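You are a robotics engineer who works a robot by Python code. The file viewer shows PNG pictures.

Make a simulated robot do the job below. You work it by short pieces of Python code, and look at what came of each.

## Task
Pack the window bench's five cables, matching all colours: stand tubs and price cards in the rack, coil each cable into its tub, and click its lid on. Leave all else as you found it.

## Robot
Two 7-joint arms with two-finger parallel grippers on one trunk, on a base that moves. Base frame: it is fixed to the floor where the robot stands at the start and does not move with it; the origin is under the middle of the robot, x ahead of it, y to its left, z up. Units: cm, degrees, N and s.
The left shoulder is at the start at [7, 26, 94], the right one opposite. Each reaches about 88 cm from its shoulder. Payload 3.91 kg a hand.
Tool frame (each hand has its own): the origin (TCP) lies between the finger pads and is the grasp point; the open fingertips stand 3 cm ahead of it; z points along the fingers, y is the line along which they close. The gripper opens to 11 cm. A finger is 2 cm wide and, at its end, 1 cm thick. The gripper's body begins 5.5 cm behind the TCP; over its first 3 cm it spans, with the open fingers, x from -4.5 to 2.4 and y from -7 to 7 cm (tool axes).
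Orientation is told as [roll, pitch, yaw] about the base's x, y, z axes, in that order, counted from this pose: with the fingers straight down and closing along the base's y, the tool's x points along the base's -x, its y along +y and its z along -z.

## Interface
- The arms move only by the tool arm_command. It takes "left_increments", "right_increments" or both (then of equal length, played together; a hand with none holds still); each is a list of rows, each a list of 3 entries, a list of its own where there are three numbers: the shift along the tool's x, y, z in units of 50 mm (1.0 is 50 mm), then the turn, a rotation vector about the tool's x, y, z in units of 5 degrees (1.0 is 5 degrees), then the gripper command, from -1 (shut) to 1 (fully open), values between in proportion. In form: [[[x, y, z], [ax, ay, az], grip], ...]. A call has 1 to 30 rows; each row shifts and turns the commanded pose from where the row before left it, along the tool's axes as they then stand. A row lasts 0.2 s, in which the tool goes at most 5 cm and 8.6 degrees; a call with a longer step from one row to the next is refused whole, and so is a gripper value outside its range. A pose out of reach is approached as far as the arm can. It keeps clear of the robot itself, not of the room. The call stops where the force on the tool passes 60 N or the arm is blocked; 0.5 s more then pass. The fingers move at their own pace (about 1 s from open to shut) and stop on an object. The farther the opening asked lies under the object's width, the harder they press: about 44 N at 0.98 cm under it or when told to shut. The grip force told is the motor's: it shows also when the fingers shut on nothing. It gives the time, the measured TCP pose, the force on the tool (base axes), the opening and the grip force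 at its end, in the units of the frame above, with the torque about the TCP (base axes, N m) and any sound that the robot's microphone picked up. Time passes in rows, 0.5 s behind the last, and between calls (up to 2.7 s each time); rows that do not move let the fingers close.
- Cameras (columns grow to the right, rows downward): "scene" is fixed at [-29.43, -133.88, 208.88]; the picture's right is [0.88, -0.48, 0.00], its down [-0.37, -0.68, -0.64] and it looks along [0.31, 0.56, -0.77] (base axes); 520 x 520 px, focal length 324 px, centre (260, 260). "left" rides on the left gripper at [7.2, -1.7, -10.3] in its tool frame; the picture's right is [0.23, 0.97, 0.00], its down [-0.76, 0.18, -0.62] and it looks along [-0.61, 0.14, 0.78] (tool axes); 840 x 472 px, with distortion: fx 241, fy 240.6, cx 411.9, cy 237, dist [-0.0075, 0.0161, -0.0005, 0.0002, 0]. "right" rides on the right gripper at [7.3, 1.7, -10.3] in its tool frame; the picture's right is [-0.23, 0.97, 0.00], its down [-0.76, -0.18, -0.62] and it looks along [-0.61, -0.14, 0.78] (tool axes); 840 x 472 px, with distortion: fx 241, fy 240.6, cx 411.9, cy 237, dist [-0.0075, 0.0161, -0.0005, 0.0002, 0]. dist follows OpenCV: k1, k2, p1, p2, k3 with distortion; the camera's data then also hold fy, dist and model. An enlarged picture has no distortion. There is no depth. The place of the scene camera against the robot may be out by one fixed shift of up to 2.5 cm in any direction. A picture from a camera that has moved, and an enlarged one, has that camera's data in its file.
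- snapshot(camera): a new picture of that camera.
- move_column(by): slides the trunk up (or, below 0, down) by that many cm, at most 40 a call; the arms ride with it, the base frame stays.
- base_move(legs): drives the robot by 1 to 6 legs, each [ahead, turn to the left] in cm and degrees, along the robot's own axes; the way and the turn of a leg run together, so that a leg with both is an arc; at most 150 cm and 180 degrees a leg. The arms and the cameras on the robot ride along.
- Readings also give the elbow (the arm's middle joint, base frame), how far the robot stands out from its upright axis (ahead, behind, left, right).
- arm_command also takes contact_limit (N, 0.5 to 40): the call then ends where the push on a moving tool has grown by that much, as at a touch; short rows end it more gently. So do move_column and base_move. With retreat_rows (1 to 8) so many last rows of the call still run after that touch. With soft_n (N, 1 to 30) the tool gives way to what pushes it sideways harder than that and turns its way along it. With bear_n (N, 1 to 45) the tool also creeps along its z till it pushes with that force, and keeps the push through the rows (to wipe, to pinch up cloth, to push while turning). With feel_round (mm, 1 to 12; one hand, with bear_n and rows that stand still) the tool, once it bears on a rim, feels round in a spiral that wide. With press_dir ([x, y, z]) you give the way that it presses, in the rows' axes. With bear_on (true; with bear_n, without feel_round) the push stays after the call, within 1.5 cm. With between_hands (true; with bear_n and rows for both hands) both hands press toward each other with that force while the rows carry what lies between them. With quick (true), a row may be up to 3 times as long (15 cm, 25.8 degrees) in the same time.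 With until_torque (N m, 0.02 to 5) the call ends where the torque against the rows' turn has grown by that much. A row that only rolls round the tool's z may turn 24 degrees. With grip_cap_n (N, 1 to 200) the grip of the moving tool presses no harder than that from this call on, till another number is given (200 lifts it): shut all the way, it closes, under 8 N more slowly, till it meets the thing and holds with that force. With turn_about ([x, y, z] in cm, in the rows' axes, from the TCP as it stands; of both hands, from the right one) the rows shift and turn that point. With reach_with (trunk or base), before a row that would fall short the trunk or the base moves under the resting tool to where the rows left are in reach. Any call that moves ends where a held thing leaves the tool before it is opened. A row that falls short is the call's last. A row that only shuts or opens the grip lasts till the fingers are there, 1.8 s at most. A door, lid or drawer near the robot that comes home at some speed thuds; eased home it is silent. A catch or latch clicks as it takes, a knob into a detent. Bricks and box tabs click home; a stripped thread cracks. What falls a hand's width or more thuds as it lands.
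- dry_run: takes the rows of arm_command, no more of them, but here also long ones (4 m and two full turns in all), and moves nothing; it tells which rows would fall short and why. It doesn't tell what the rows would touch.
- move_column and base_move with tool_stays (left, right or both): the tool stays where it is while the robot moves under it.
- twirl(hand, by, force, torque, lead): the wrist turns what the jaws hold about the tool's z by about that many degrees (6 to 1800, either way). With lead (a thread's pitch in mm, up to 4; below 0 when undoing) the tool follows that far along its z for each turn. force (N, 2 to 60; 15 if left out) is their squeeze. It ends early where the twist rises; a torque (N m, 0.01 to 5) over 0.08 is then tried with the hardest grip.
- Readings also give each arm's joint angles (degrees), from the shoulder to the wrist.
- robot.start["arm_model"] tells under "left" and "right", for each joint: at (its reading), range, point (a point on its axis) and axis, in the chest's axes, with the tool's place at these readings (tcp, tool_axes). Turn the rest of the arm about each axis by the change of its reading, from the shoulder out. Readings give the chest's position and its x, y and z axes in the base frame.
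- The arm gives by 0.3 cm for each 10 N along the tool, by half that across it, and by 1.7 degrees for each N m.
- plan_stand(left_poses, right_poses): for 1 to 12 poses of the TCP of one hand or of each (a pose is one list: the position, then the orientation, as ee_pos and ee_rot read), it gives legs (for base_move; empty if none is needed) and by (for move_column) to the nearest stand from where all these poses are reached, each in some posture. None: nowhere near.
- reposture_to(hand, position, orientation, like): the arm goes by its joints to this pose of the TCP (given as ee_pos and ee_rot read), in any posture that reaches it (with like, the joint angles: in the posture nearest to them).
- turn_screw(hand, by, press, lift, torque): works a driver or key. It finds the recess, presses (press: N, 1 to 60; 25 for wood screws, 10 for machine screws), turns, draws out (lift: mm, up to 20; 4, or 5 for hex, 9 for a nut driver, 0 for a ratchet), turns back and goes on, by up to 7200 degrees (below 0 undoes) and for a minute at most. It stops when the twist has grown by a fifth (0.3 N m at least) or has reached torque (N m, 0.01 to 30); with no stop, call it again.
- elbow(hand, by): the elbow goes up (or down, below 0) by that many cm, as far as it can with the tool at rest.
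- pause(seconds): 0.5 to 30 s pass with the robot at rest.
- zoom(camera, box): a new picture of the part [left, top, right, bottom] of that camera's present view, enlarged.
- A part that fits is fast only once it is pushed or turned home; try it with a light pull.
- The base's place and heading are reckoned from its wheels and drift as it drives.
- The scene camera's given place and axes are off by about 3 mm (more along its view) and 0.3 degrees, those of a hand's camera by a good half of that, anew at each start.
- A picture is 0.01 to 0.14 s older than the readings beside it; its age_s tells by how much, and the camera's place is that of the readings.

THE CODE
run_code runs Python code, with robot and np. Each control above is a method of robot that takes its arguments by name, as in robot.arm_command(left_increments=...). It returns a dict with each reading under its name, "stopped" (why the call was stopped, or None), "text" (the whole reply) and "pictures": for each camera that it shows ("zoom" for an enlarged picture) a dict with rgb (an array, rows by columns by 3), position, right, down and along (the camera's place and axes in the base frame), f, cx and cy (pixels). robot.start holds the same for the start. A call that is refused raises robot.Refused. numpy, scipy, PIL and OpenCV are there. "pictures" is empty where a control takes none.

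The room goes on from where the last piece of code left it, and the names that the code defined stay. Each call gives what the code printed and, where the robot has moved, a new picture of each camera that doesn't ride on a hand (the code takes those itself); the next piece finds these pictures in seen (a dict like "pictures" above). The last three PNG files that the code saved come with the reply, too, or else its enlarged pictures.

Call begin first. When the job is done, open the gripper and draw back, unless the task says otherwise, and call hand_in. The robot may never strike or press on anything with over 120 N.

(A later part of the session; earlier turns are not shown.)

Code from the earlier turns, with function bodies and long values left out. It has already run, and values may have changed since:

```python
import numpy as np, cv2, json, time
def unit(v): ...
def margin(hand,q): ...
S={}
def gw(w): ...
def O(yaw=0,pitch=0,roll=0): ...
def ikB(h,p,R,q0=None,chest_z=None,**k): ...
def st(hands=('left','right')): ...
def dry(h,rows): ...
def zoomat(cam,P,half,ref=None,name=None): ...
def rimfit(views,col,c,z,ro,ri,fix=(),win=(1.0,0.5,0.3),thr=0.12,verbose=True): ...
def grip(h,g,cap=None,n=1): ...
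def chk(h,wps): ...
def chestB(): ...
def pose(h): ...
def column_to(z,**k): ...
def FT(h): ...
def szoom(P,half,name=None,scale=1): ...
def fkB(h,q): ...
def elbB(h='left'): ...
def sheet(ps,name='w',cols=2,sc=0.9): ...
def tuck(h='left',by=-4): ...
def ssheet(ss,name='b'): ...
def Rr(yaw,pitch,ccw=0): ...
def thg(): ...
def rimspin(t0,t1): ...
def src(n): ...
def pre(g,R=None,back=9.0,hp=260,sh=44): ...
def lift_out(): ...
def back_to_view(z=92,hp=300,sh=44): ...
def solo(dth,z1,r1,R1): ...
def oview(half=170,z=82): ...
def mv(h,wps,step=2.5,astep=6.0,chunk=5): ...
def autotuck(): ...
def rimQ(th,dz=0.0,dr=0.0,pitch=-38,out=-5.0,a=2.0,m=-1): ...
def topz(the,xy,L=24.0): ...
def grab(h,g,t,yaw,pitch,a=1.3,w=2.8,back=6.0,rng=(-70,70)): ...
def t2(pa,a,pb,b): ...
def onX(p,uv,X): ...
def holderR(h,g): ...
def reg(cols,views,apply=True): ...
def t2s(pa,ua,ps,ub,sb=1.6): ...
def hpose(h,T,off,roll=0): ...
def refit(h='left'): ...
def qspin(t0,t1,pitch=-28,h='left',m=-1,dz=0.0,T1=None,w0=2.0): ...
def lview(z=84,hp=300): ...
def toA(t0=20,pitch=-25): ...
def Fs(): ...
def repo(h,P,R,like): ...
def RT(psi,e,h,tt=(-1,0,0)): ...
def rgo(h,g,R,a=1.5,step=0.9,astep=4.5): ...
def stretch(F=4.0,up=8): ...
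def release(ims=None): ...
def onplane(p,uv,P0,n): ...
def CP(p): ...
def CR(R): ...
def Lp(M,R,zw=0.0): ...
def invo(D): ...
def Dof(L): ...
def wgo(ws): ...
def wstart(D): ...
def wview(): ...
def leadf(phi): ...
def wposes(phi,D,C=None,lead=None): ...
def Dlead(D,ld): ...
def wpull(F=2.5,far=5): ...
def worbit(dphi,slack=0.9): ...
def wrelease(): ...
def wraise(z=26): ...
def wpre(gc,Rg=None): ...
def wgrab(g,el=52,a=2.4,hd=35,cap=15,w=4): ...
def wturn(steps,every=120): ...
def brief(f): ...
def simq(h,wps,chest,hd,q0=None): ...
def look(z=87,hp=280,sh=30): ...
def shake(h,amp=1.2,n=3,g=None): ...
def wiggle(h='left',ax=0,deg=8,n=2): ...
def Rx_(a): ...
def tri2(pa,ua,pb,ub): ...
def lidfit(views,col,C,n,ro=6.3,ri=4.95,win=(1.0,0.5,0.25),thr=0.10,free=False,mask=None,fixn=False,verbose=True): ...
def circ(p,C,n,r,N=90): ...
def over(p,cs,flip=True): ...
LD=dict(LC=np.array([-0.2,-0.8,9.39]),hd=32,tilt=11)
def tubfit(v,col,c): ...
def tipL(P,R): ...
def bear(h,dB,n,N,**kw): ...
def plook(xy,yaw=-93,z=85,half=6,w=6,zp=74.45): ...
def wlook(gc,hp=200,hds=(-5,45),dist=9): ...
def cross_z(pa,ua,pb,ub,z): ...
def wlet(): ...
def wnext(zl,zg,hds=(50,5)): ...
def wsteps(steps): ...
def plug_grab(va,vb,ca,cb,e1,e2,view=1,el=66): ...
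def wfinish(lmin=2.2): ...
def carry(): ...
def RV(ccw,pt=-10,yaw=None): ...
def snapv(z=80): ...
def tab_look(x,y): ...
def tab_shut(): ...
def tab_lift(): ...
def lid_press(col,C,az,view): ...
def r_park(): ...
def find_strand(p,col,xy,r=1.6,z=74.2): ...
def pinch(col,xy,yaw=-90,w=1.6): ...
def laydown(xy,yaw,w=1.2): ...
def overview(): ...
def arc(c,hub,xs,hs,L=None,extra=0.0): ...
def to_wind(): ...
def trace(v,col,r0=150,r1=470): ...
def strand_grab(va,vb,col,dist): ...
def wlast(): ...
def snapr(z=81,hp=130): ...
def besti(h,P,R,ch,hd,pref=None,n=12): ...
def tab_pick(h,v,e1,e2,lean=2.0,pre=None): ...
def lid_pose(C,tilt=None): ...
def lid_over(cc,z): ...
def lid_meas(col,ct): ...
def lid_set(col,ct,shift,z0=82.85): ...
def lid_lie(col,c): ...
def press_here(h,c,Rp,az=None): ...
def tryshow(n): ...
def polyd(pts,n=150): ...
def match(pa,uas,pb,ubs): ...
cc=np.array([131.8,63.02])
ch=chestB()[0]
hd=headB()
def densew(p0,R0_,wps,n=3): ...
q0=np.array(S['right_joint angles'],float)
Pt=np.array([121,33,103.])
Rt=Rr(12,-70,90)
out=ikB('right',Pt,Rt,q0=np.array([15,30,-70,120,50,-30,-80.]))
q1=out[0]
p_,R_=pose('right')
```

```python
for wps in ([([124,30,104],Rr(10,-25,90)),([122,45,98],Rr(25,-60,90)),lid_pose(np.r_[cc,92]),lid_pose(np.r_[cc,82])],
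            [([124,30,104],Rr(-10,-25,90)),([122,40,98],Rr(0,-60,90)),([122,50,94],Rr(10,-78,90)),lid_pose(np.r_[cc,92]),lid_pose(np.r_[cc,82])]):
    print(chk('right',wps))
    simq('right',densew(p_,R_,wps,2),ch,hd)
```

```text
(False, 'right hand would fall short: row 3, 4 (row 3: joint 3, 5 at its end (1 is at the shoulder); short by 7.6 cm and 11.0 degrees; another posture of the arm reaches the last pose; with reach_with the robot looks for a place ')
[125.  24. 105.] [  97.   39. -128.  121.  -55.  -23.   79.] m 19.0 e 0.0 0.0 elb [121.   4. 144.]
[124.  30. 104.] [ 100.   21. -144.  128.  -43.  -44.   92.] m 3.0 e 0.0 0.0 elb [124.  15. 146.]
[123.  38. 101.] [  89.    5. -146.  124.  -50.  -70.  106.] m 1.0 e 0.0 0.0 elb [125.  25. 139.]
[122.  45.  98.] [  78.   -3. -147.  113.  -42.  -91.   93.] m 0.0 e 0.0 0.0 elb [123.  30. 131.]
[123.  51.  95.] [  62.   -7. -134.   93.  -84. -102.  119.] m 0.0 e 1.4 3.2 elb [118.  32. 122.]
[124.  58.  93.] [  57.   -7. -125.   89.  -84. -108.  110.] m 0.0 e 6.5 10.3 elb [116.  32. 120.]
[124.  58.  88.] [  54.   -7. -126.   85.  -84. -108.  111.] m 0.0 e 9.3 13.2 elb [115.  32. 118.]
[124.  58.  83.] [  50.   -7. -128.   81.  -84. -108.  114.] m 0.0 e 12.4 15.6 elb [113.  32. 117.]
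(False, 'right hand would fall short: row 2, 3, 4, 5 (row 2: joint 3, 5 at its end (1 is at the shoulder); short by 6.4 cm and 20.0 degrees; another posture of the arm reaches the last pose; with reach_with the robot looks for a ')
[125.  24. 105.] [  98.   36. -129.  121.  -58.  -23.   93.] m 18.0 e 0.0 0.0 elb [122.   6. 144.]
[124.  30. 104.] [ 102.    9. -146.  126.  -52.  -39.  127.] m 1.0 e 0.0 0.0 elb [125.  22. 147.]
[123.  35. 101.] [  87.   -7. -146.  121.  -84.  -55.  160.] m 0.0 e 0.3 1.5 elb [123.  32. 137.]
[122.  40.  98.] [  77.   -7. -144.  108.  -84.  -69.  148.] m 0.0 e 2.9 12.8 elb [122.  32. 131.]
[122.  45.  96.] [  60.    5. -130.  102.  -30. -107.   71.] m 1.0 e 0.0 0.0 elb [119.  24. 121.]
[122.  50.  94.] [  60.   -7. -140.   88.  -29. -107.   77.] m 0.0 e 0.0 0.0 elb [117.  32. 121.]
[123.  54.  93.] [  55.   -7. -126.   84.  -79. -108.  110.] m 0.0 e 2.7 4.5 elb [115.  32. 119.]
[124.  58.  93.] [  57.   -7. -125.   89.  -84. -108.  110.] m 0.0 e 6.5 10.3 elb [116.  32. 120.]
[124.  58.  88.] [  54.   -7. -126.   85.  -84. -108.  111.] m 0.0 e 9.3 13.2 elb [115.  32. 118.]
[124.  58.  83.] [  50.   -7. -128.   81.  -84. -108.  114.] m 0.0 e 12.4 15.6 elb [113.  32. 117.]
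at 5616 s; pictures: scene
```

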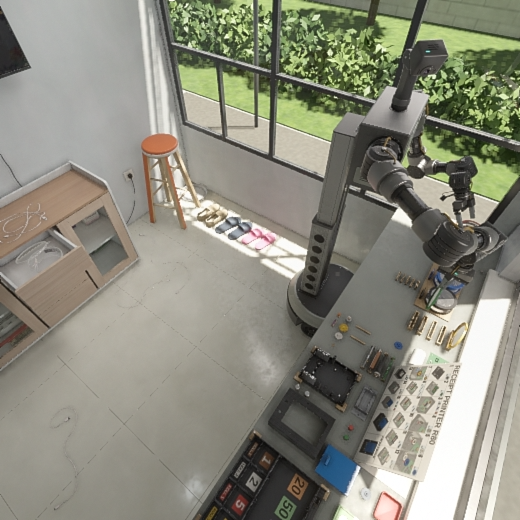

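```python
def stage(h,q0,q1,P0,P1,n=4):
    qs=[]
    for s_ in np.linspace(0,1,n+1)[1:-1]:
        q=q0+s_*(q1-q0); Pw=np.array(P0)+s_*(np.array(P1)-P0)
        for it in range(30):
            P_=fkB(h,q)[0]; e=Pw-P_
            if np.linalg.norm(e)<0.05: break
            J=np.array([(fkB(h,q+0.1*np.eye(7)[k])[0]-P_)/0.1 for k in range(7)]).T
            q=q+0.7*np.linalg.pinv(J)@e
        qs.append(q)
    return qs+[q1]
q0=np.array(S['right_joint angles'],float)
qs=stage('right',q0,q1,p_,Pt,4)
prev=q0
for q in qs:
    for s_ in (0.5,1):
        P_,Rq_=fkB('right',prev+s_*(q-prev))[:2]
        print(np.round(P_,0),'far',np.round(P_+15.7*Rq_[:,2],0),'elb',np.round(fkB('right',prev+s_*(q-prev))[2][3],0), q.round(0) if s_==1 else '', round(margin('right',q).min()) if s_==1 else '')
    prev=q
```

```text
[125.  22. 105.] far [126.  26.  89.] elb [114.  -5. 137.]  
[125.  22. 105.] far [128.  29.  91.] elb [110.  -8. 135.] [ 71.  63. -93. 118. -49. -11.  28.] 26
[124.  26. 104.] far [129.  35.  92.] elb [106. -10. 131.]  
[124.  26. 105.] far [131.  36.  95.] elb [102. -11. 129.] [ 38.  68. -76. 123. -13. -19. -13.] 21
[123.  31. 105.] far [133.  41.  98.] elb [100.  -9. 123.]  
[122.  30. 104.] far [134.  38.  98.] elb [ 94.  -7. 117.] [  4.  53. -58. 125.  25. -27. -53.] 19
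[122.  33. 104.] far [136.  39. 100.] elb [ 90.  -0. 111.]  
[121.  33. 103.] far [135.  36.  98.] elb [ 84.   8. 106.] [-11.  23. -47. 126.  49. -33. -94.] 18
at 5616 s; pictures: none, as the robot has not moved
```

```python
for q in qs:
    P_,Rq_=fkB('right',q)[:2]
    repo('right',P_,Rq_,list(q))
    assert 0.05<S['right_gripper_width']<0.25
column_to(137,tool_stays='both')
st()
```

```text
right B [125.23  22.37 105.27] rpy [-20.2 -18.2 119.2] F [-0.1 -0.  -0.3] T [0.02 0.01 0.01] w 0.09 gf 44.9 q [ 72  63 -95 118 -48 -11  27] elb [111.  -9. 136.]
t 5617.0 chest [ 76.82  46.12 142.04] stopped None {}
right B [123.81  26.19 104.67] rpy [-49.6 -11.5 135.2] F [-0.1 -0.3  0.3] T [-0.01  0.03  0.02] w 0.09 gf 43.2 q [ 38  68 -76 123 -14 -20 -12] elb [103. -12. 129.]
t 5619.1 chest [ 76.82  46.04 141.84] stopped None {}
right B [122.47  29.39 103.72] rpy [-68.6  -3.1 123.4] F [ 0.2  0.2 -0.1] T [0.01 0.06 0.  ] w 0.09 gf 44.0 q [  2  53 -56 125  24 -27 -54] elb [ 94.  -8. 117.]
t 5620.9 chest [ 76.81  46.04 141.88] stopped None {}
right B [120.96  32.99 102.99] rpy [-69.9   0.  102. ] F [-0.2 -0.2 -1.2] T [ 0.02 -0.    0.01] w 0.09 gf 44.2 q [-11  23 -46 126  48 -33 -94] elb [ 85.   7. 106.]
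t 5622.6 chest [ 76.83  46.04 141.83] stopped None {}
left B [124.07  68.85 101.02] rpy [  0.  -36.1 -15.2] F [-0.1  0.  -0.7] T [-0.01 -0.    0.02] w 9.99 gf 0.1 q [ 43  33 -52 120 -84 -56 125] elb [102.  93. 114.]
right B [120.97  33.04 103.04] rpy [-69.9  -0.1 102. ] F [ 0.8 -0.3  0.1] T [ 0.   -0.01  0.02] w 0.09 gf 43.5 q [ -11   19  -44  134   51  -40 -105] elb [ 84.   9. 101.]
t 5624.1 chest [ 76.73  46.06 137.16] stopped None {}
at 5624 s; pictures: scene
```

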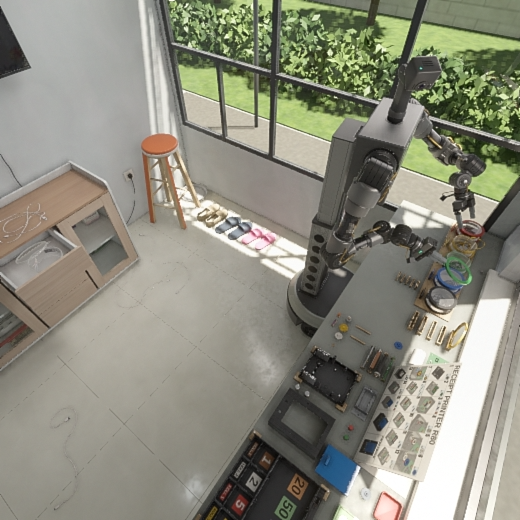

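```python
ch=chestB()[0]; pl,RL_=pose('left')
simq('left',densew(pl,RL_,[([125,66,96],O(-15,-36))],4),ch,hd)
simq('left',densew(pl,RL_,[([124,68,96],O(-20,-42))],4),ch,hd)
```

```text
[124.  68. 100.] [ 49.  35. -65. 118. -71. -55. 123.] m 13.0 e 0.0 0.0 elb [103.  96. 117.]
[125.  67.  99.] [ 54.  36. -76. 117. -61. -55. 121.] m 23.0 e 0.0 0.0 elb [104.  96. 119.]
[125.  67.  97.] [ 59.  36. -85. 115. -53. -54. 121.] m 29.0 e 0.0 0.0 elb [105.  96. 120.]
[125.  66.  96.] [ 63.  34. -94. 113. -45. -54. 121.] m 31.0 e 0.0 0.0 elb [107.  95. 122.]
[124.  69. 100.] [ 46.  37. -62. 119. -66. -55. 116.] m 18.0 e 0.0 0.0 elb [101.  97. 116.]
[124.  68.  99.] [ 47.  40. -70. 119. -52. -55. 107.] m 25.0 e 0.0 0.0 elb [100.  98. 117.]
[124.  68.  97.] [ 47.  42. -76. 118. -39. -54.  98.] m 26.0 e 0.0 0.0 elb [100.  99. 117.]
[124.  68.  96.] [ 47.  43. -80. 116. -28. -53.  90.] m 28.0 e 0.0 0.0 elb [ 99.  99. 117.]
at 5624 s; pictures: none, as the robot has not moved
```

```python
q0=np.array(S['left_joint angles'],float)
for Pw,Rw in (([123,70,98],O(-8,-42)),([124,70,99],O(-5,-48)),([123,71,98],O(0,-45))):
    qq=np.array([5,5,-10,115,-50,-76,50.])
    o=ikB('left',Pw,Rw,q0=qq,qref=qq); q1=o[0]; print(q1.round(0),o[1],o[2],margin('left',q1).min().round(0))
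    print([ (np.round(fkB('left',q0+s_*(q1-q0))[0],0).tolist(), round(fkB('left',q0+s_*(q1-q0))[2][3][1])) for s_ in (0.25,0.5,0.75,1)])
```

```text
[  5.   3.   2. 120. -70. -75.  58.] 0.003244133062443524 0.015771031333010686 10.0
[([125.0, 65.0, 103.0], 90), ([126.0, 64.0, 103.0], 85), ([126.0, 66.0, 102.0], 81), ([123.0, 70.0, 98.0], 76)]
[  4.  18. -23. 122. -15. -71.  34.] 0.002795172913614675 0.022392160527989792 22.0
[([125.0, 64.0, 102.0], 92), ([125.0, 63.0, 102.0], 89), ([126.0, 65.0, 102.0], 87), ([124.0, 70.0, 99.0], 84)]
[ 11.  30. -39. 122.  -9. -75.  51.] 0.004320589182711928 0.035439638828992794 22.0
[([124.0, 66.0, 101.0], 94), ([125.0, 65.0, 101.0], 93), ([125.0, 67.0, 100.0], 92), ([123.0, 71.0, 98.0], 91)]
at 5624 s; pictures: none, as the robot has not moved
```

```python
repo('left',[123,70,98],O(-8,-42),[5,3,2,120,-70,-75,58])
zl=zoomat('left',np.r_[cc,80],140)
res=rimfit([zl],'green',cc,80.0,6.02,5.74,fix=('z','ro','ri'))
zr=zoomat('right',np.r_[cc,80],120)
ct=np.array([res['x'],res['y']])
mv('right',[([122,45,96],Rr(22,-74,90))],2,5,6)
lid_over(ct,87)
o=lid_meas('green',ct); st()
```

```text
left B [123.02  70.04  97.88] rpy [ -0.  -41.8  -8.1] F [-0.8 -0.6  0.1] T [-0.01 -0.   -0.01] w 9.99 gf 0.1 q [  6   2   3 120 -72 -76  58] elb [ 87.  74. 100.]
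t 5626.3 chest [ 76.6   45.95 137.02] stopped None {}
green {'x': 131.51, 'y': 63.29, 'z': 80.0, 'ro': 6.02, 'ri': 5.74} n [46] med 0.032
green C [131.92  63.01  87.06] n [0.17 0.11 0.98] tilt 11.4 ro 6.30 ri 5.05 N [55] med 0.006
  in tool [ 0.14 -0.85  9.15] [-0.   -1.    0.01] rel [ 0.41 -0.28]
left B [123.02  69.99  98.04] rpy [ -0.  -42.   -7.9] F [ 0.3 -0.6 -0.3] T [ 0.01  0.03 -0.01] w 9.99 gf 0.1 q [  6   2   3 120 -72 -76  58] elb [ 87.  74. 100.]
right B [124.08  58.28  87.97] rpy [-79.   0. 122.] F [-0.6  0.3 -0.2] T [-0.02  0.   -0.01] w 0.09 gf 44.0 q [  5   0 -56  78  30  -4 -82] elb [ 92.  24. 100.]
t 5631.5 chest [ 76.7   46.1  137.01] stopped None {}
at 5632 s; pictures: scene, w.png
```

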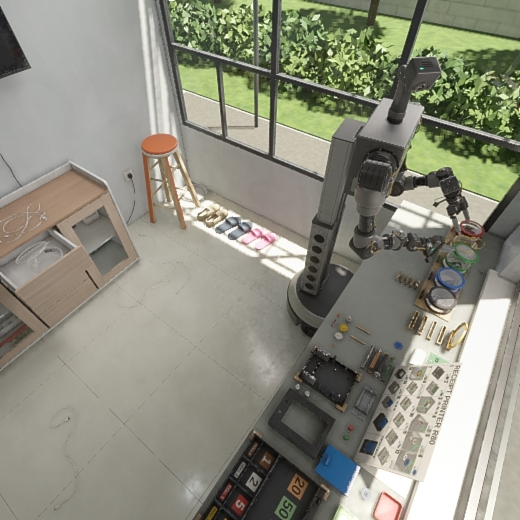

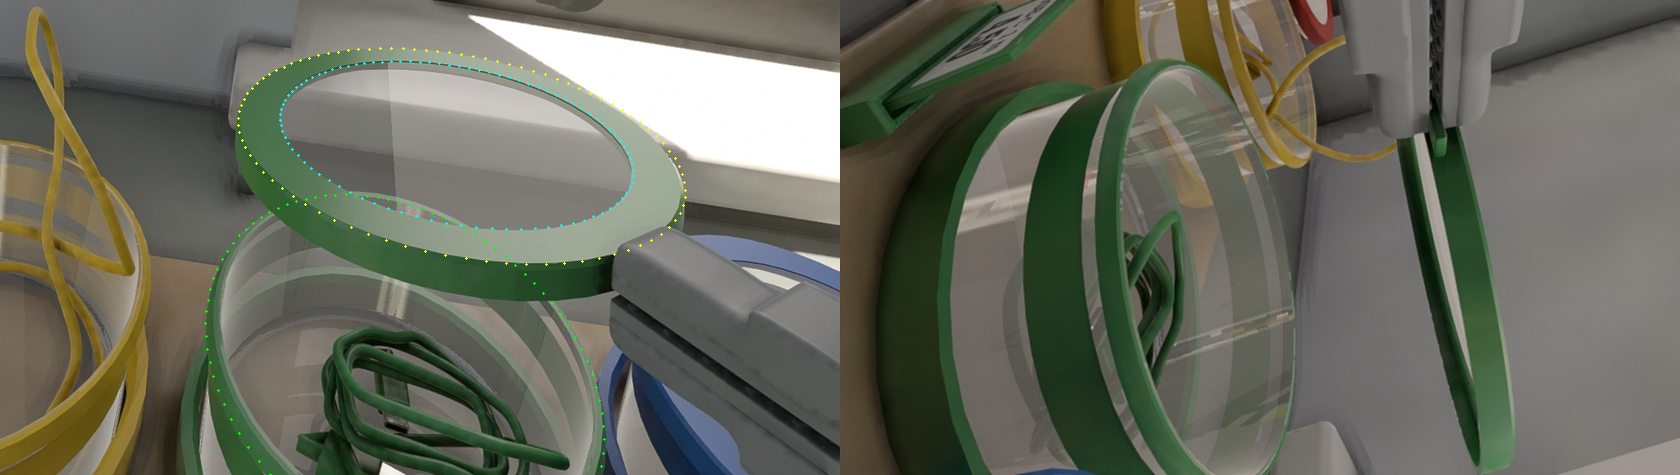

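```python
LD['LC']=np.array([0.1,-0.85,9.25])
lid_over(ct,83.3)
o=lid_meas('green',ct); st()
```

```text
green C [131.73  63.44  83.19] n [0.16 0.1  0.98] tilt 11.1 ro 6.30 ri 5.05 N [73] med 0.012
  in tool [ 0.11 -0.7   9.12] [-0. -1.  0.] rel [0.22 0.15]
left B [123.03  70.06  98.02] rpy [ -0.1 -41.9  -8. ] F [-0.2  0.  -0.3] T [-0.   -0.02  0.01] w 9.99 gf 0.1 q [  6   2   3 120 -72 -76  58] elb [ 87.  74. 100.]
right B [123.97  58.72  84.23] rpy [-79.  -0. 122.] F [ 0.1  0.5 -0.1] T [ 0.    0.01 -0.01] w 0.09 gf 43.8 q [  5  -3 -56  67  30   3 -78] elb [ 93.  26. 100.]
t 5632.3 chest [ 76.72  46.18 137.04] stopped None {}
at 5632 s; pictures: scene, w.png
```

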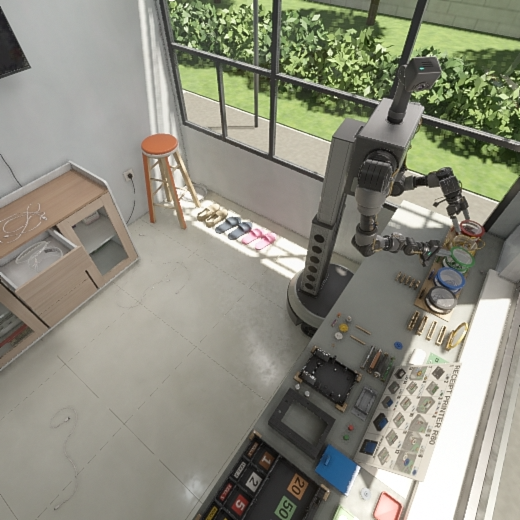

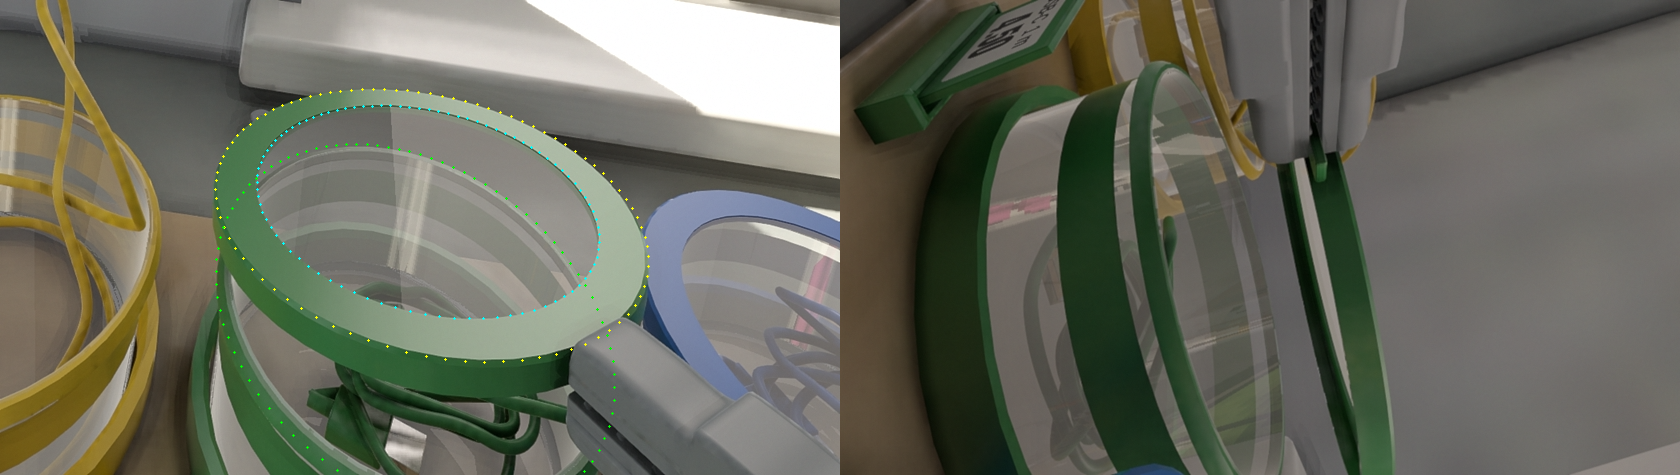

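```python
o=lid_set('green',ct,[0.14,0.07],z0=82.95); st()
```

```text
0.15 [ 0.6  1.  -0.7] -0.025 [124.1   58.77  82.81]
0.35 [ 1.1 -0.3 -1. ] -0.034 [124.13  58.77  82.58]
0.55 [ 0.4 -0.2  0.3] 0.004 [124.1   58.81  82.42]
0.75 [ 0.3  0.1 -0.4] 0.129 [124.09  58.8   82.2 ]
0.2 [0.5 0.6 1.4] [ 0.13 -0.12  0.03]
0.4 [ 0.5 -0.1  0.5] [ 0.12 -0.09  0.01]
0.55 [0.3 0.6 0.1] [ 0.13 -0.11  0.  ]
0.7 [0.5 0.8 0.4] [ 0.12 -0.07  0.02]
0.85 [1.8 2.6 0.7] [ 0.16 -0.16  0.08]
green C [131.21  63.14  80.46] n [ 0.01 -0.01  1.  ] tilt 0.6 ro 6.30 ri 5.05 N [79] med 0.009
high side azimuth 140.0
left B [123.03  70.03  98.03] rpy [  0.  -41.9  -7.9] F [ 0.1  0.  -0.7] T [-0.01  0.02  0.01] w 9.99 gf 0.1 q [  6   2   3 120 -72 -76  58] elb [ 87.  74. 100.]
right B [123.47  58.26  82.21] rpy [-78.6   0.1 122.1] F [-0.1 -0.3 -0.7] T [-0.01  0.    0.06] w 4.43 gf 0.0 q [  5  -3 -55  63  30   6 -77] elb [ 92.  26. 100.]
t 5649.7 chest [ 76.71  46.2  137.01] stopped None {}
at 5650 s; pictures: scene, w.png
```

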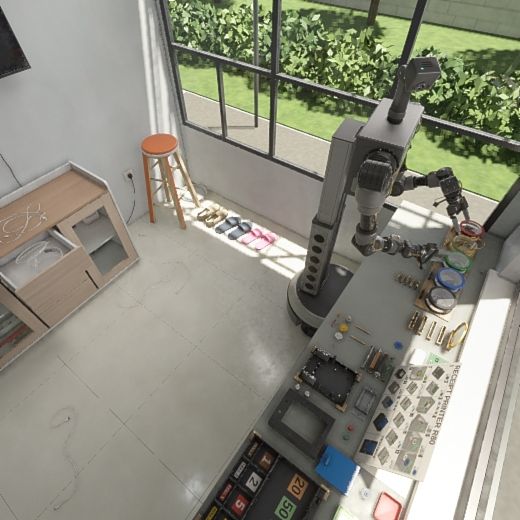

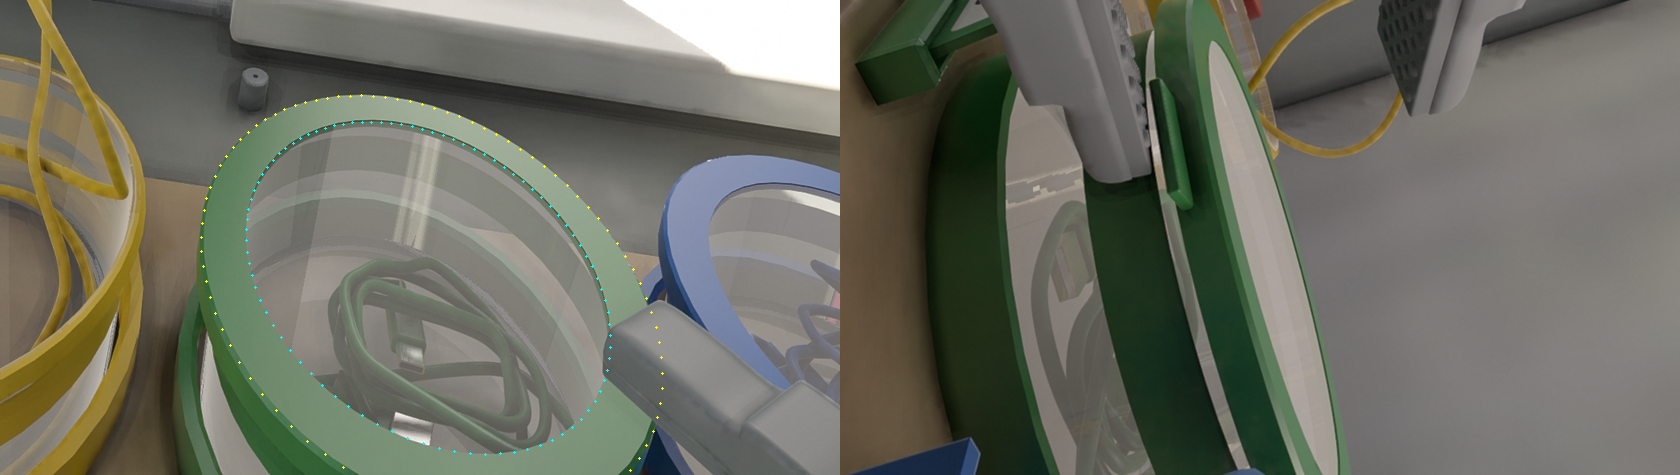

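```python
pR,RR_=pose('right'); d=LD['d']
mv('right',[(pR-2.5*d,RR_),(pR-6*d+[0,0,2],RR_)],1.0)
ch=chestB()[0]; pl,RL_=pose('left')
cl=np.array([131.5,63.05])
Rp=O(-5,-30); dd=unit(Rp[:,2]*[1,1,0])[:2]
simq('left',densew(pl,RL_,[([126,66,93],O(-6,-38)),(tipL(np.r_[cl+0.85*dd,84],Rp),Rp),(tipL(np.r_[cl+0.85*dd,80.8],Rp),Rp)],2),ch,hd)
```

```text
[125.  68.  96.] [  7.  13. -19. 115. -36. -74.  47.] m 20.0 e 0.0 0.0 elb [ 87.  81. 101.]
[126.  66.  93.] [ 10.  15. -30. 109. -19. -73.  41.] m 22.0 e 0.0 0.0 elb [ 88.  82. 101.]
[128.  65.  90.] [ 13.  11. -31.  99. -15. -72.  36.] m 18.0 e 0.0 0.0 elb [ 91.  80. 101.]
[131.  63.  87.] [ 17.   6. -32.  87. -12. -70.  33.] m 13.0 e 0.0 0.0 elb [ 93.  77. 102.]
[131.  63.  85.] [ 17.   6. -33.  85.  -9. -67.  31.] m 13.0 e 0.0 0.0 elb [ 93.  77. 102.]
[131.  63.  83.] [ 17.   6. -34.  82.  -7. -64.  30.] m 13.0 e 0.0 0.0 elb [ 93.  77. 102.]
at 5652 s; pictures: scene
```

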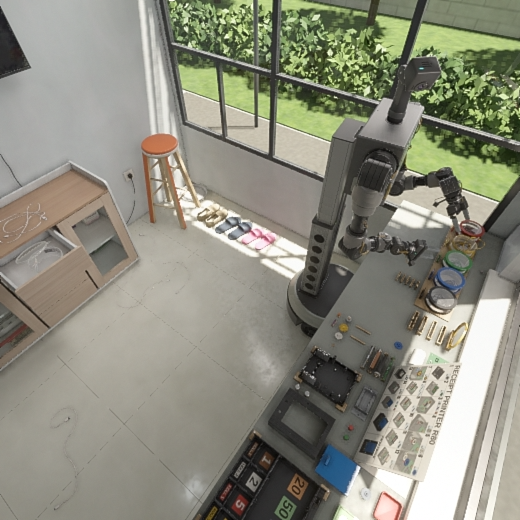

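```python
pR,RR_=pose('right')
mv('right',[([116,46,92],Rr(35,-72,90))],2,5,6)
grip('left',-1,cap=20,n=1)
c_=cl+0.85*dd
mv('left',[([126,66,93],O(-6,-38)),(tipL(np.r_[c_,82.6],Rp),Rp)],1.5,4,8)
print(elbB())
sn=press_here('left',c_,Rp,None)
mv('left',[([124,68,97],O(-8,-42),gw(10))],2,5,8)
o=lid_lie('green',cl); st()
```

```text
[ 94.38  79.87 102.8 ]
touch [132.4   62.97  80.78] False
   >> heard: snap
tip [132.4   62.96  80.81] F [-1.1  0.3  4.8] None ['heard: snap']
tip [132.43  62.94  80.78] F [-1.   0.5 13.6] None []
SNAPPED
green C [131.13  63.39  80.56] n [ 0.01 -0.01  1.  ] tilt 0.6 ro 6.30 ri 5.05 N [100] med 0.019
high side azimuth 124.0
left B [123.85  67.91  96.95] rpy [  0.2 -42.   -7.9] F [-0.7  0.4 -0.4] T [ 0.04 -0.04  0.02] w 10.05 gf 0.0 q [  6  12 -16 119 -40 -75  48] elb [ 86.  80. 100.]
right B [116.01  46.    91.99] rpy [-72.1   0.1 124.9] F [ 0.   0.1 -0.9] T [ 0.   -0.01  0.  ] w 4.43 gf 0.0 q [ -7  21 -58 111  32 -20 -86] elb [ 86.   9. 101.]
t 5672.9 chest [ 76.59  46.07 136.9 ] stopped None {}
at 5673 s; pictures: scene, w.png
```

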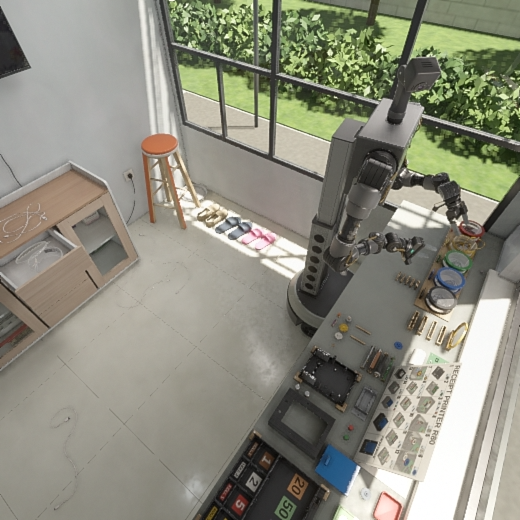

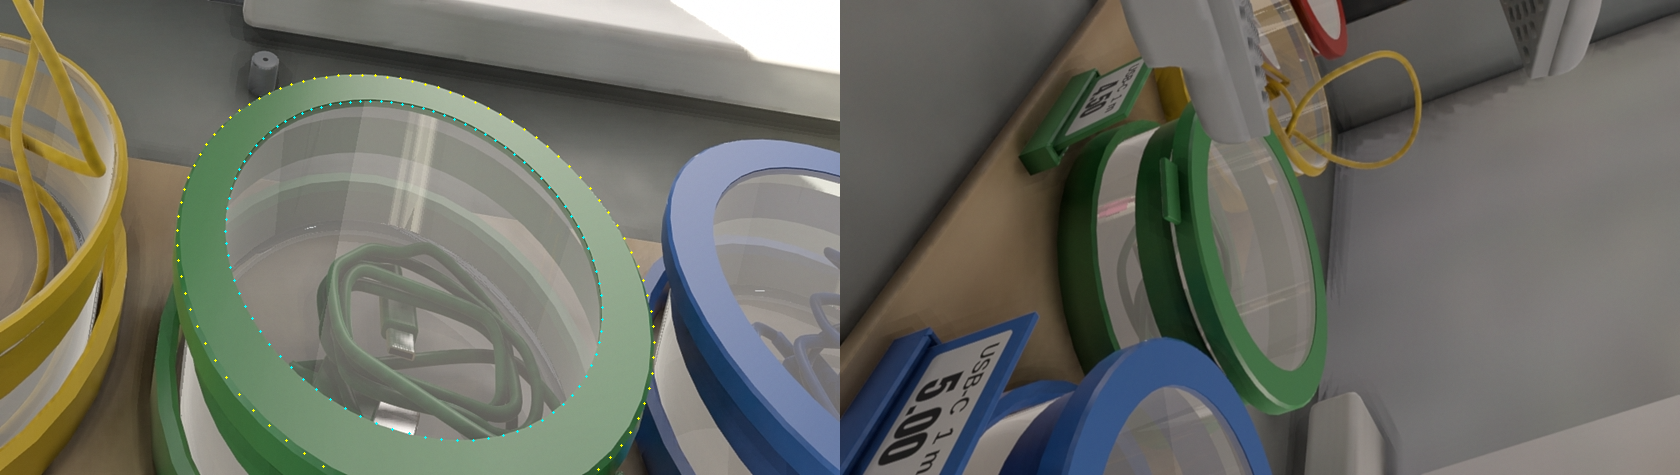

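```python
ch=chestB()[0]; pl,RL_=pose('left')
Rq=O(5,-52)
simq('left',densew(pl,RL_,[([125,74,94],Rq),([131,74.5,86.5],Rq),([131,76,100],O(5,-65)),([131,76,120],O(5,-85))],2),ch,hd)
mv('left',[([125,74,94],Rq,gw(6))],2,4,3)
cy=np.array([132.0,77.0])
a=zoomat('left',[134,75,82],150); b=zoomat('right',[134,75,82],110)
sheet([a,b],sc=1); st()
```

```text
[124.  71.  95.] [  5.  22. -33. 117.   6. -67.  26.] m 27.0 e 0.0 0.0 elb [ 84.  86. 102.]
[125.  74.  94.] [  1.  19. -31. 113.  21. -58.  13.] m 26.0 e 0.0 0.0 elb [ 82.  84. 101.]
[128.  74.  90.] [  3.  15. -27. 103.  15. -51.  15.] m 22.0 e 0.0 0.0 elb [ 83.  82. 100.]
[131.  74.  86.] [  6.  12. -25.  91.  11. -43.  16.] m 19.0 e 0.0 0.0 elb [ 86.  80. 100.]
[131.  75.  93.] [  4.  12. -22. 102.  13. -46.  12.] m 19.0 e 0.0 0.0 elb [ 85.  80. 100.]
[131.  76. 100.] [  4.  11. -19. 111.  13. -48.   8.] m 18.0 e 0.0 0.0 elb [ 84.  80. 100.]
[131.  76. 110.] [  5.   8. -15. 122.  14. -51.   1.] m 15.0 e 0.0 0.0 elb [ 86.  78. 100.]
[131.  76. 120.] [ 11.   4. -12. 129.  13. -54.  -4.] m 11.0 e 0.0 0.0 elb [ 90.  76. 100.]
left B [124.97  74.07  93.97] rpy [ -0.1 -51.9   5. ] F [-0.9  0.2  0.4] T [ 0.01 -0.   -0.01] w 5.94 gf 0.0 q [ -1  16 -27 114  19 -58  10] elb [ 82.  81. 100.]
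right B [116.01  46.    91.99] rpy [-72.1   0.1 124.9] F [-0.6  0.2 -0.2] T [0.05 0.02 0.02] w 4.43 gf 0.1 q [ -7  21 -58 111  32 -20 -86] elb [ 86.   9. 101.]
t 5677.5 chest [ 76.74  46.13 137.14] stopped None {}
at 5677 s; pictures: scene, w.png
```

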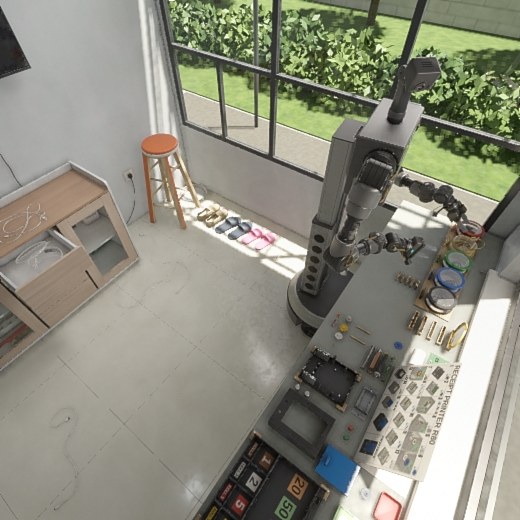

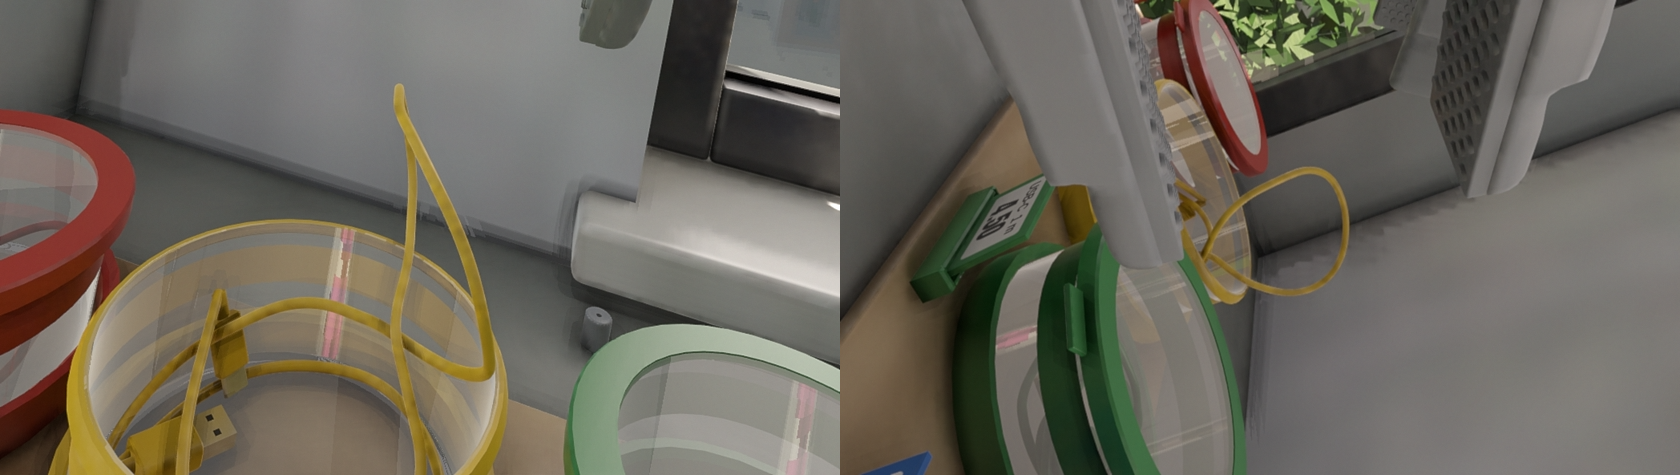

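```python
ua=[(470,375),(488,368),(485,310),(465,245),(435,180),(412,135),(400,110),(399,87)]
match(b,[(385,215),(410,192),(440,177),(470,171),(495,183),(506,215),(503,250)],a,ua)
res=rimfit([a],'yellow',cy,80.0,6.02,5.74,fix=('z','ro','ri'))
```

```text
(385, 215) [([130.9, 72.1, 81.8], [486.0, 338.0])]
(410, 192) [([130.4, 72.5, 83.3], [479.0, 291.0])]
(440, 177) [([130.7, 73.4, 84.7], [455.0, 223.0])]
(470, 171) [([131.6, 74.9, 85.8], [420.0, 151.0])]
(495, 183) [([133.4, 76.2, 86.5], [399.0, 98.0])]
(506, 215) [([135.7, 76.9, 86.1], [399.0, 87.0])]
(503, 250) [([138.0, 77.4, 85.2], [399.0, 87.0])]
yellow {'x': 130.97, 'y': 77.15, 'z': 80.0, 'ro': 6.02, 'ri': 5.74} n [64] med 0.041
at 5677 s; pictures: none, as the robot has not moved
```

```python
Rq=O(14,-47); Pp=np.array([132.3,75.4,86.1]); zq=Rq[:,2]
mv('left',[(Pp-7*zq,Rq,gw(4)),(Pp-1.6*zq,Rq,gw(4))],1.2,4,6)
a0=zoomat('left',Pp,120)
grip('left',-1,cap=15,n=3); print(S['left_gripper_width'])
sheet([a0,zoomat('left',Pp,120),zoomat('right',[134,75,84],90)],sc=1); st()
```

```text
0.26
left B [131.22  75.16  87.24] rpy [  0.1 -46.9  13.9] F [ 0.1 -0.2  0. ] T [-0.01  0.    0.02] w 0.26 gf 17.0 q [  8   8 -25  91  24 -52  10] elb [ 88.  77. 100.]
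right B [116.01  46.    91.99] rpy [-72.1   0.1 124.9] F [-0.6  0.9  0.3] T [ 0.03 -0.03  0.  ] w 4.43 gf 0.1 q [ -7  21 -58 111  32 -20 -86] elb [ 86.   9. 101.]
t 5683.4 chest [ 76.75  46.14 137.13] stopped None {}
at 5683 s; pictures: scene, w.png
```

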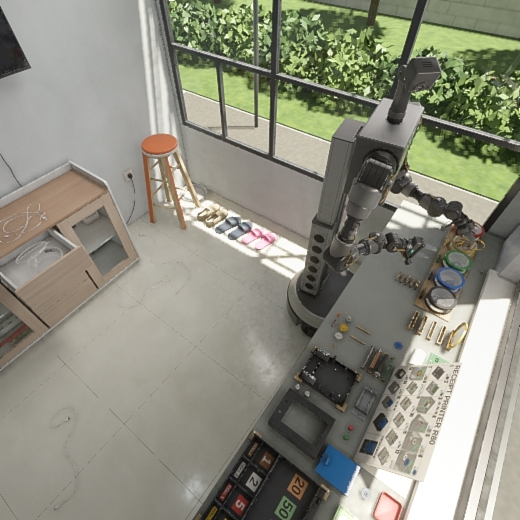

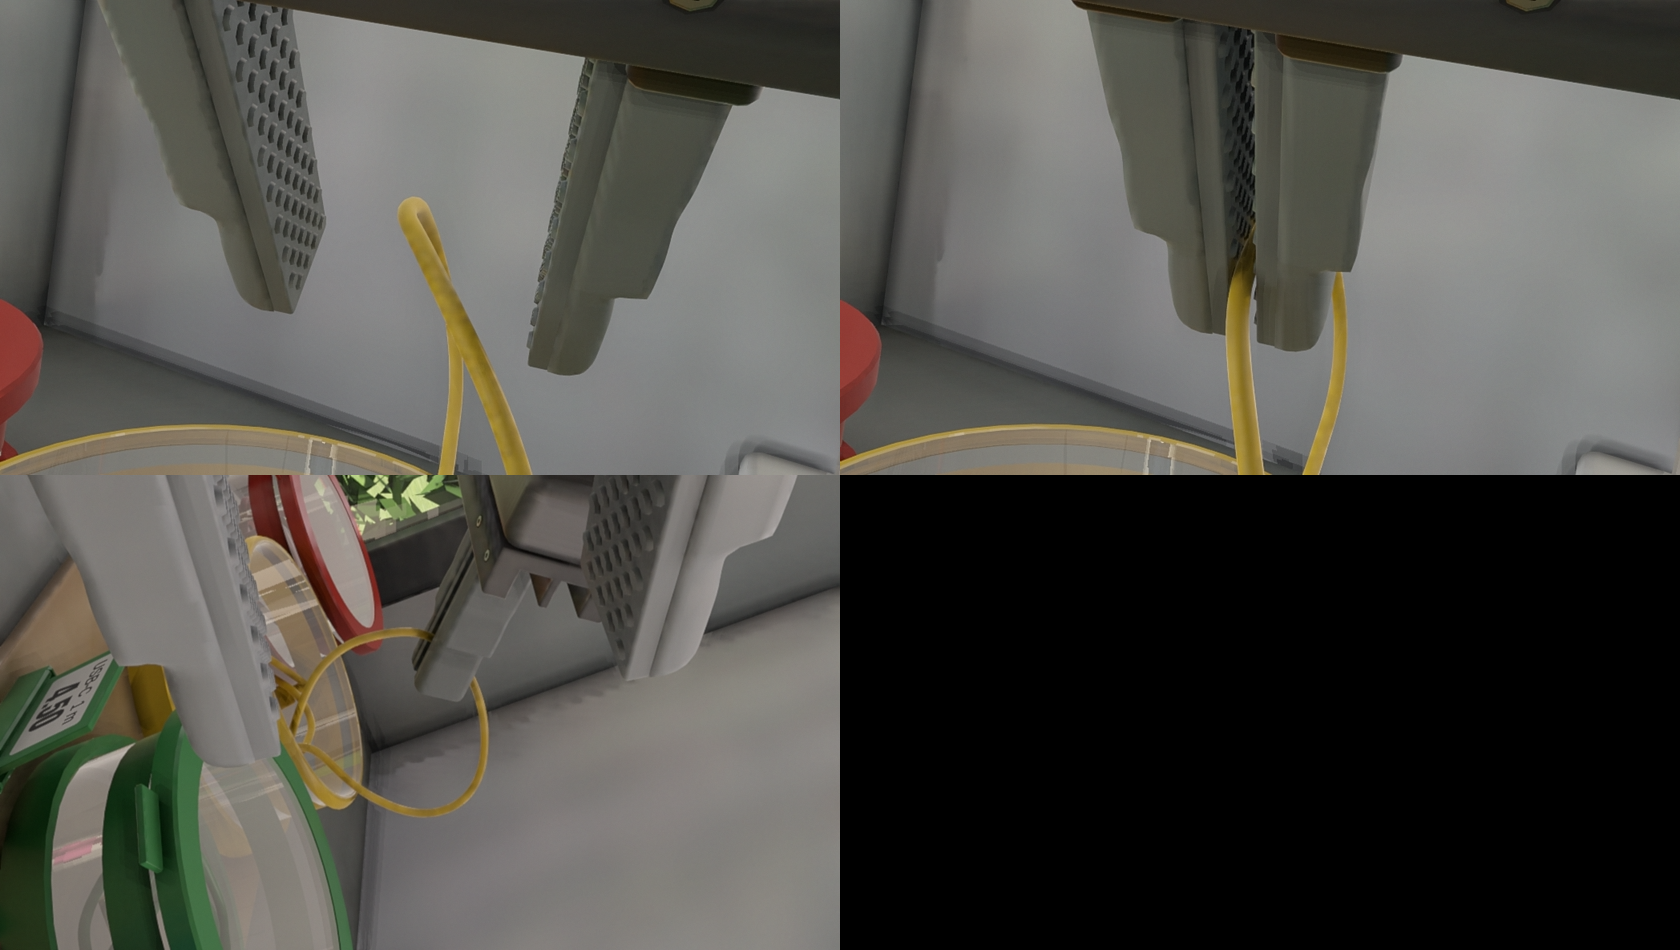

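```python
pR,RR_=pose('right'); ch=chestB()[0]
wr=[([118,44,96],Rr(42,-68,45)),([119,44,99],O(50,-65))]
simq('right',densew(pR,RR_,wr,2),ch,hd)
mv('right',[(w[0],w[1],gw(8)) for w in wr],2,6,8)
ims=[];ss=[]
for z_,pt_ in ((94,-47),(103,-52),(112,-62)):
    mv('left',[([130.3,76.8,z_],O(10,pt_))],0.7,3,10)
    ims.append(zoomat('right',[131.5,77,(80+z_)/2],170)); ss.append(szoom([131.5,77,(80+z_)/2],32)); print(FT('left')[0])
sheet(ims,sc=1); ssheet(ss); st()
```

```text
[117.  45.  94.] [-10.  21. -47. 117.  18. -27. -62.] m 27.0 e 0.0 0.0 elb [ 85.   9. 101.]
[118.  44.  96.] [-10.  22. -39. 121.   5. -32. -35.] m 23.0 e 0.0 0.0 elb [ 85.   8. 102.]
[118.  44.  98.] [ -8.  23. -35. 123.  -6. -37.  -6.] m 21.0 e 0.0 0.0 elb [ 87.   8. 102.]
[119.  44.  99.] [ -4.  26. -34. 125. -15. -38.  25.] m 19.0 e 0.0 0.0 elb [ 89.   7. 102.]
[-0.1  -0.85  0.5 ]
[ 0.59  0.48 -0.1 ]
Traceback (most recent call last):
  File "code629", line 8, in <module>
    mv('left',[([130.3,76.8,z_],O(10,pt_))],0.7,3,10)
    ~~^^^^^^^^^^^^^^^^^^^^^^^^^^^^^^^^^^^^^^^^^^^^^^^
Unsafe: left elbow [ 97.63  93.34 109.92]
at 5697 s; pictures: scene, 8860_zoom.png, 8866_zoom.png, 8867_zoom.png
```

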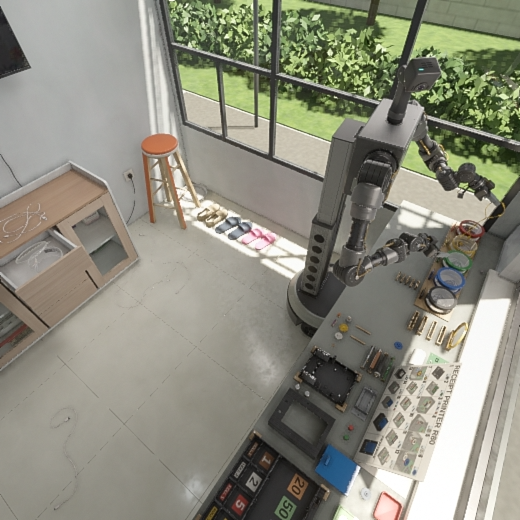

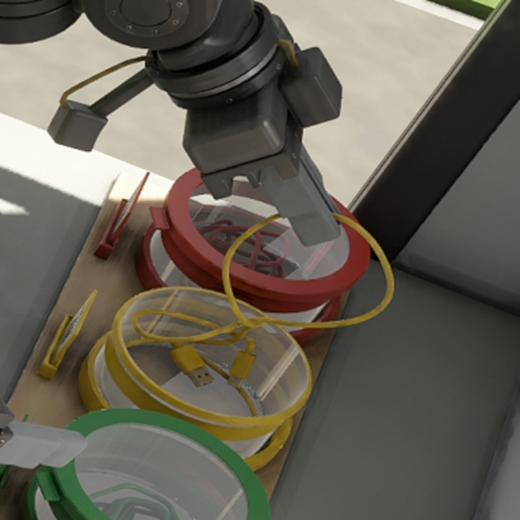

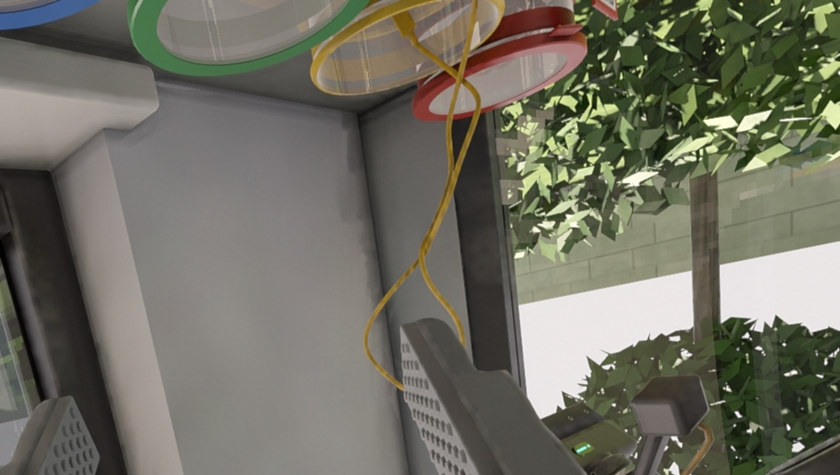

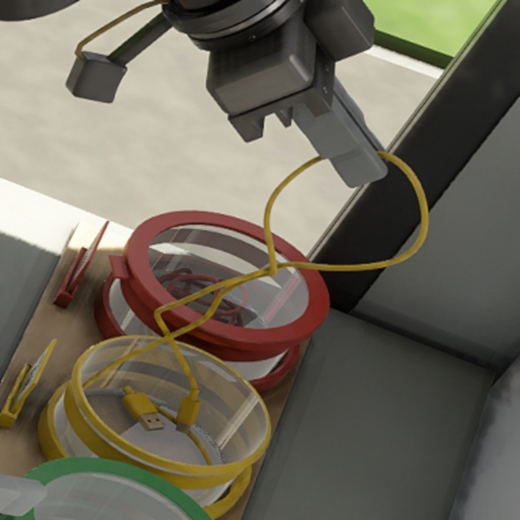

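```python
print(brief(tuck)); print(brief(autotuck))
st('left') if False else st()
tuck('left',-9)
st()
ssheet([szoom([131.5,77,94],36)])
```

```text
elbB h () ->e0; EST pop h None () upd robot elbow ('hand', 'by') () () ->r; warn r () print   tuck round 1 () -> elbB h () round 1 () np round S h _joint angles + sub () astype int () ()
range 2 () ->i; elbB () 1 sub ->e; e 85.5 bool(>) abs e FD get stuck 0 () - () 0.5 bool(>) EST pop left None () warn upd robot elbow left -2.5 ('hand', 'by') () () () elbB () 1 sub e 0.3 - bool(>) elbB () 1 sub FD stuck =[]; elbB () 1 sub 89.8 bool(>) Unsafe left elbow %s elbB () % () elbB right () 0 sub 133 bool(>) tuck right -2.5 ()
left B [130.27  76.78 109.96] rpy [ -0.  -59.7  10.1] F [1.4 0.4 0.1] T [-0.03  0.03  0.  ] w 0.26 gf 17.3 q [ 34  32 -64 123  69 -78   1] elb [ 98.  93. 110.]
right B [118.98  43.98  98.96] rpy [  0. -65.  50.] F [0.  0.9 0.4] T [ 0.    0.   -0.01] w 8.04 gf 0.1 q [  3  33 -48 125  -3 -38  27] elb [ 94.   3. 104.]
t 5696.5 chest [ 76.66  45.98 137.04] stopped None {}
  tuck left [ 97.6  93.3 109.9] -> [ 93.6  75.8 101.7] [ 16   3 -25 123  66 -72 -43]
left B [130.3   76.63 109.98] rpy [ -0.1 -59.8  10.1] F [-1.1 -0.1  0.1] T [-0.03 -0.01 -0.01] w 0.26 gf 16.6 q [ 16   3 -25 123  66 -72 -43] elb [ 94.  75. 102.]
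right B [118.98  43.98  98.96] rpy [  0. -65.  50.] F [ 0.  -0.6 -0.3] T [-0.02  0.01  0.01] w 8.04 gf 0.0 q [  3  33 -48 125  -3 -38  27] elb [ 94.   3. 104.]
t 5698.7 chest [ 76.77  46.11 136.95] stopped None {}
at 5699 s; pictures: scene, b.png
```

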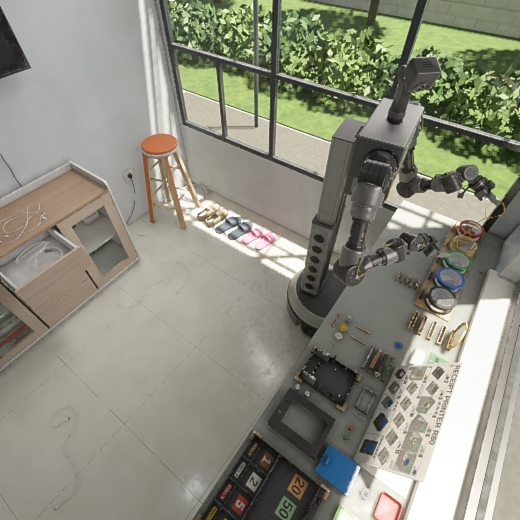

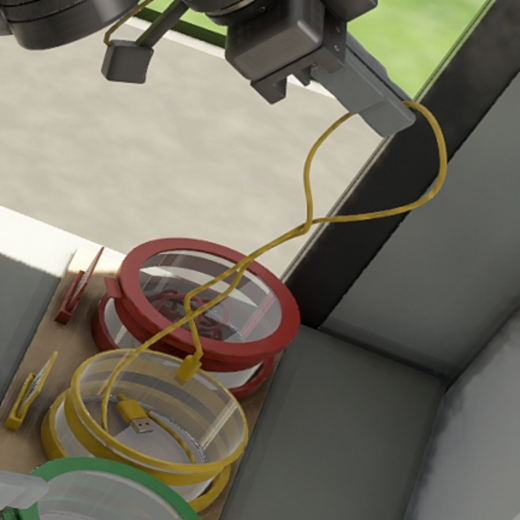

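```python
column_to(142.5)
ch=chestB()[0]; pl,RL_=pose('left')
wl=[([130,76.8,120],O(5,-82)),([130,76.5,132],O(3,-95)),([130,76.5,146],O(2,-105))]
simq('left',densew(pl,RL_,wl,2),ch,hd)
ss=[]
for w in wl[:2]:
    mv('left',[w],0.9,3,4); ss.append(szoom([131.5,77,96],45)); print(elbB(),FT('left')[0])
ssheet(ss); sheet([zoomat('right',[131.5,77,92],220)],cols=1,sc=1)
```

```text
[130.  77. 118.] [  9.  10. -20. 126.  28. -62.  -7.] m 17.0 e 0.0 0.0 elb [ 88.  79. 106.]
[130.  77. 120.] [  6.  11. -16. 127.  16. -49.   2.] m 17.0 e 0.0 0.0 elb [ 86.  80. 106.]
[130.  77. 126.] [  9.   9. -13. 131.  11. -50.   2.] m 13.0 e 0.0 0.0 elb [ 88.  79. 106.]
[130.  76. 132.] [ 14.   8. -11. 134.   8. -51.   4.] m 10.0 e 0.0 0.0 elb [ 91.  79. 107.]
[130.  76. 139.] [ 22.   8. -10. 136.   5. -57.   6.] m 8.0 e 0.0 0.0 elb [ 96.  80. 109.]
[130.  76. 146.] [ 32.   9. -10. 137.   3. -62.  11.] m 7.0 e 0.0 0.0 elb [101.  81. 112.]
[ 86.05  82.53 106.45] [ 0.28  0.76 -0.5 ]
[ 91.69  83.61 108.16] [0.5 0.3 0.7]
at 5711 s; pictures: scene, b.png, w.png
```

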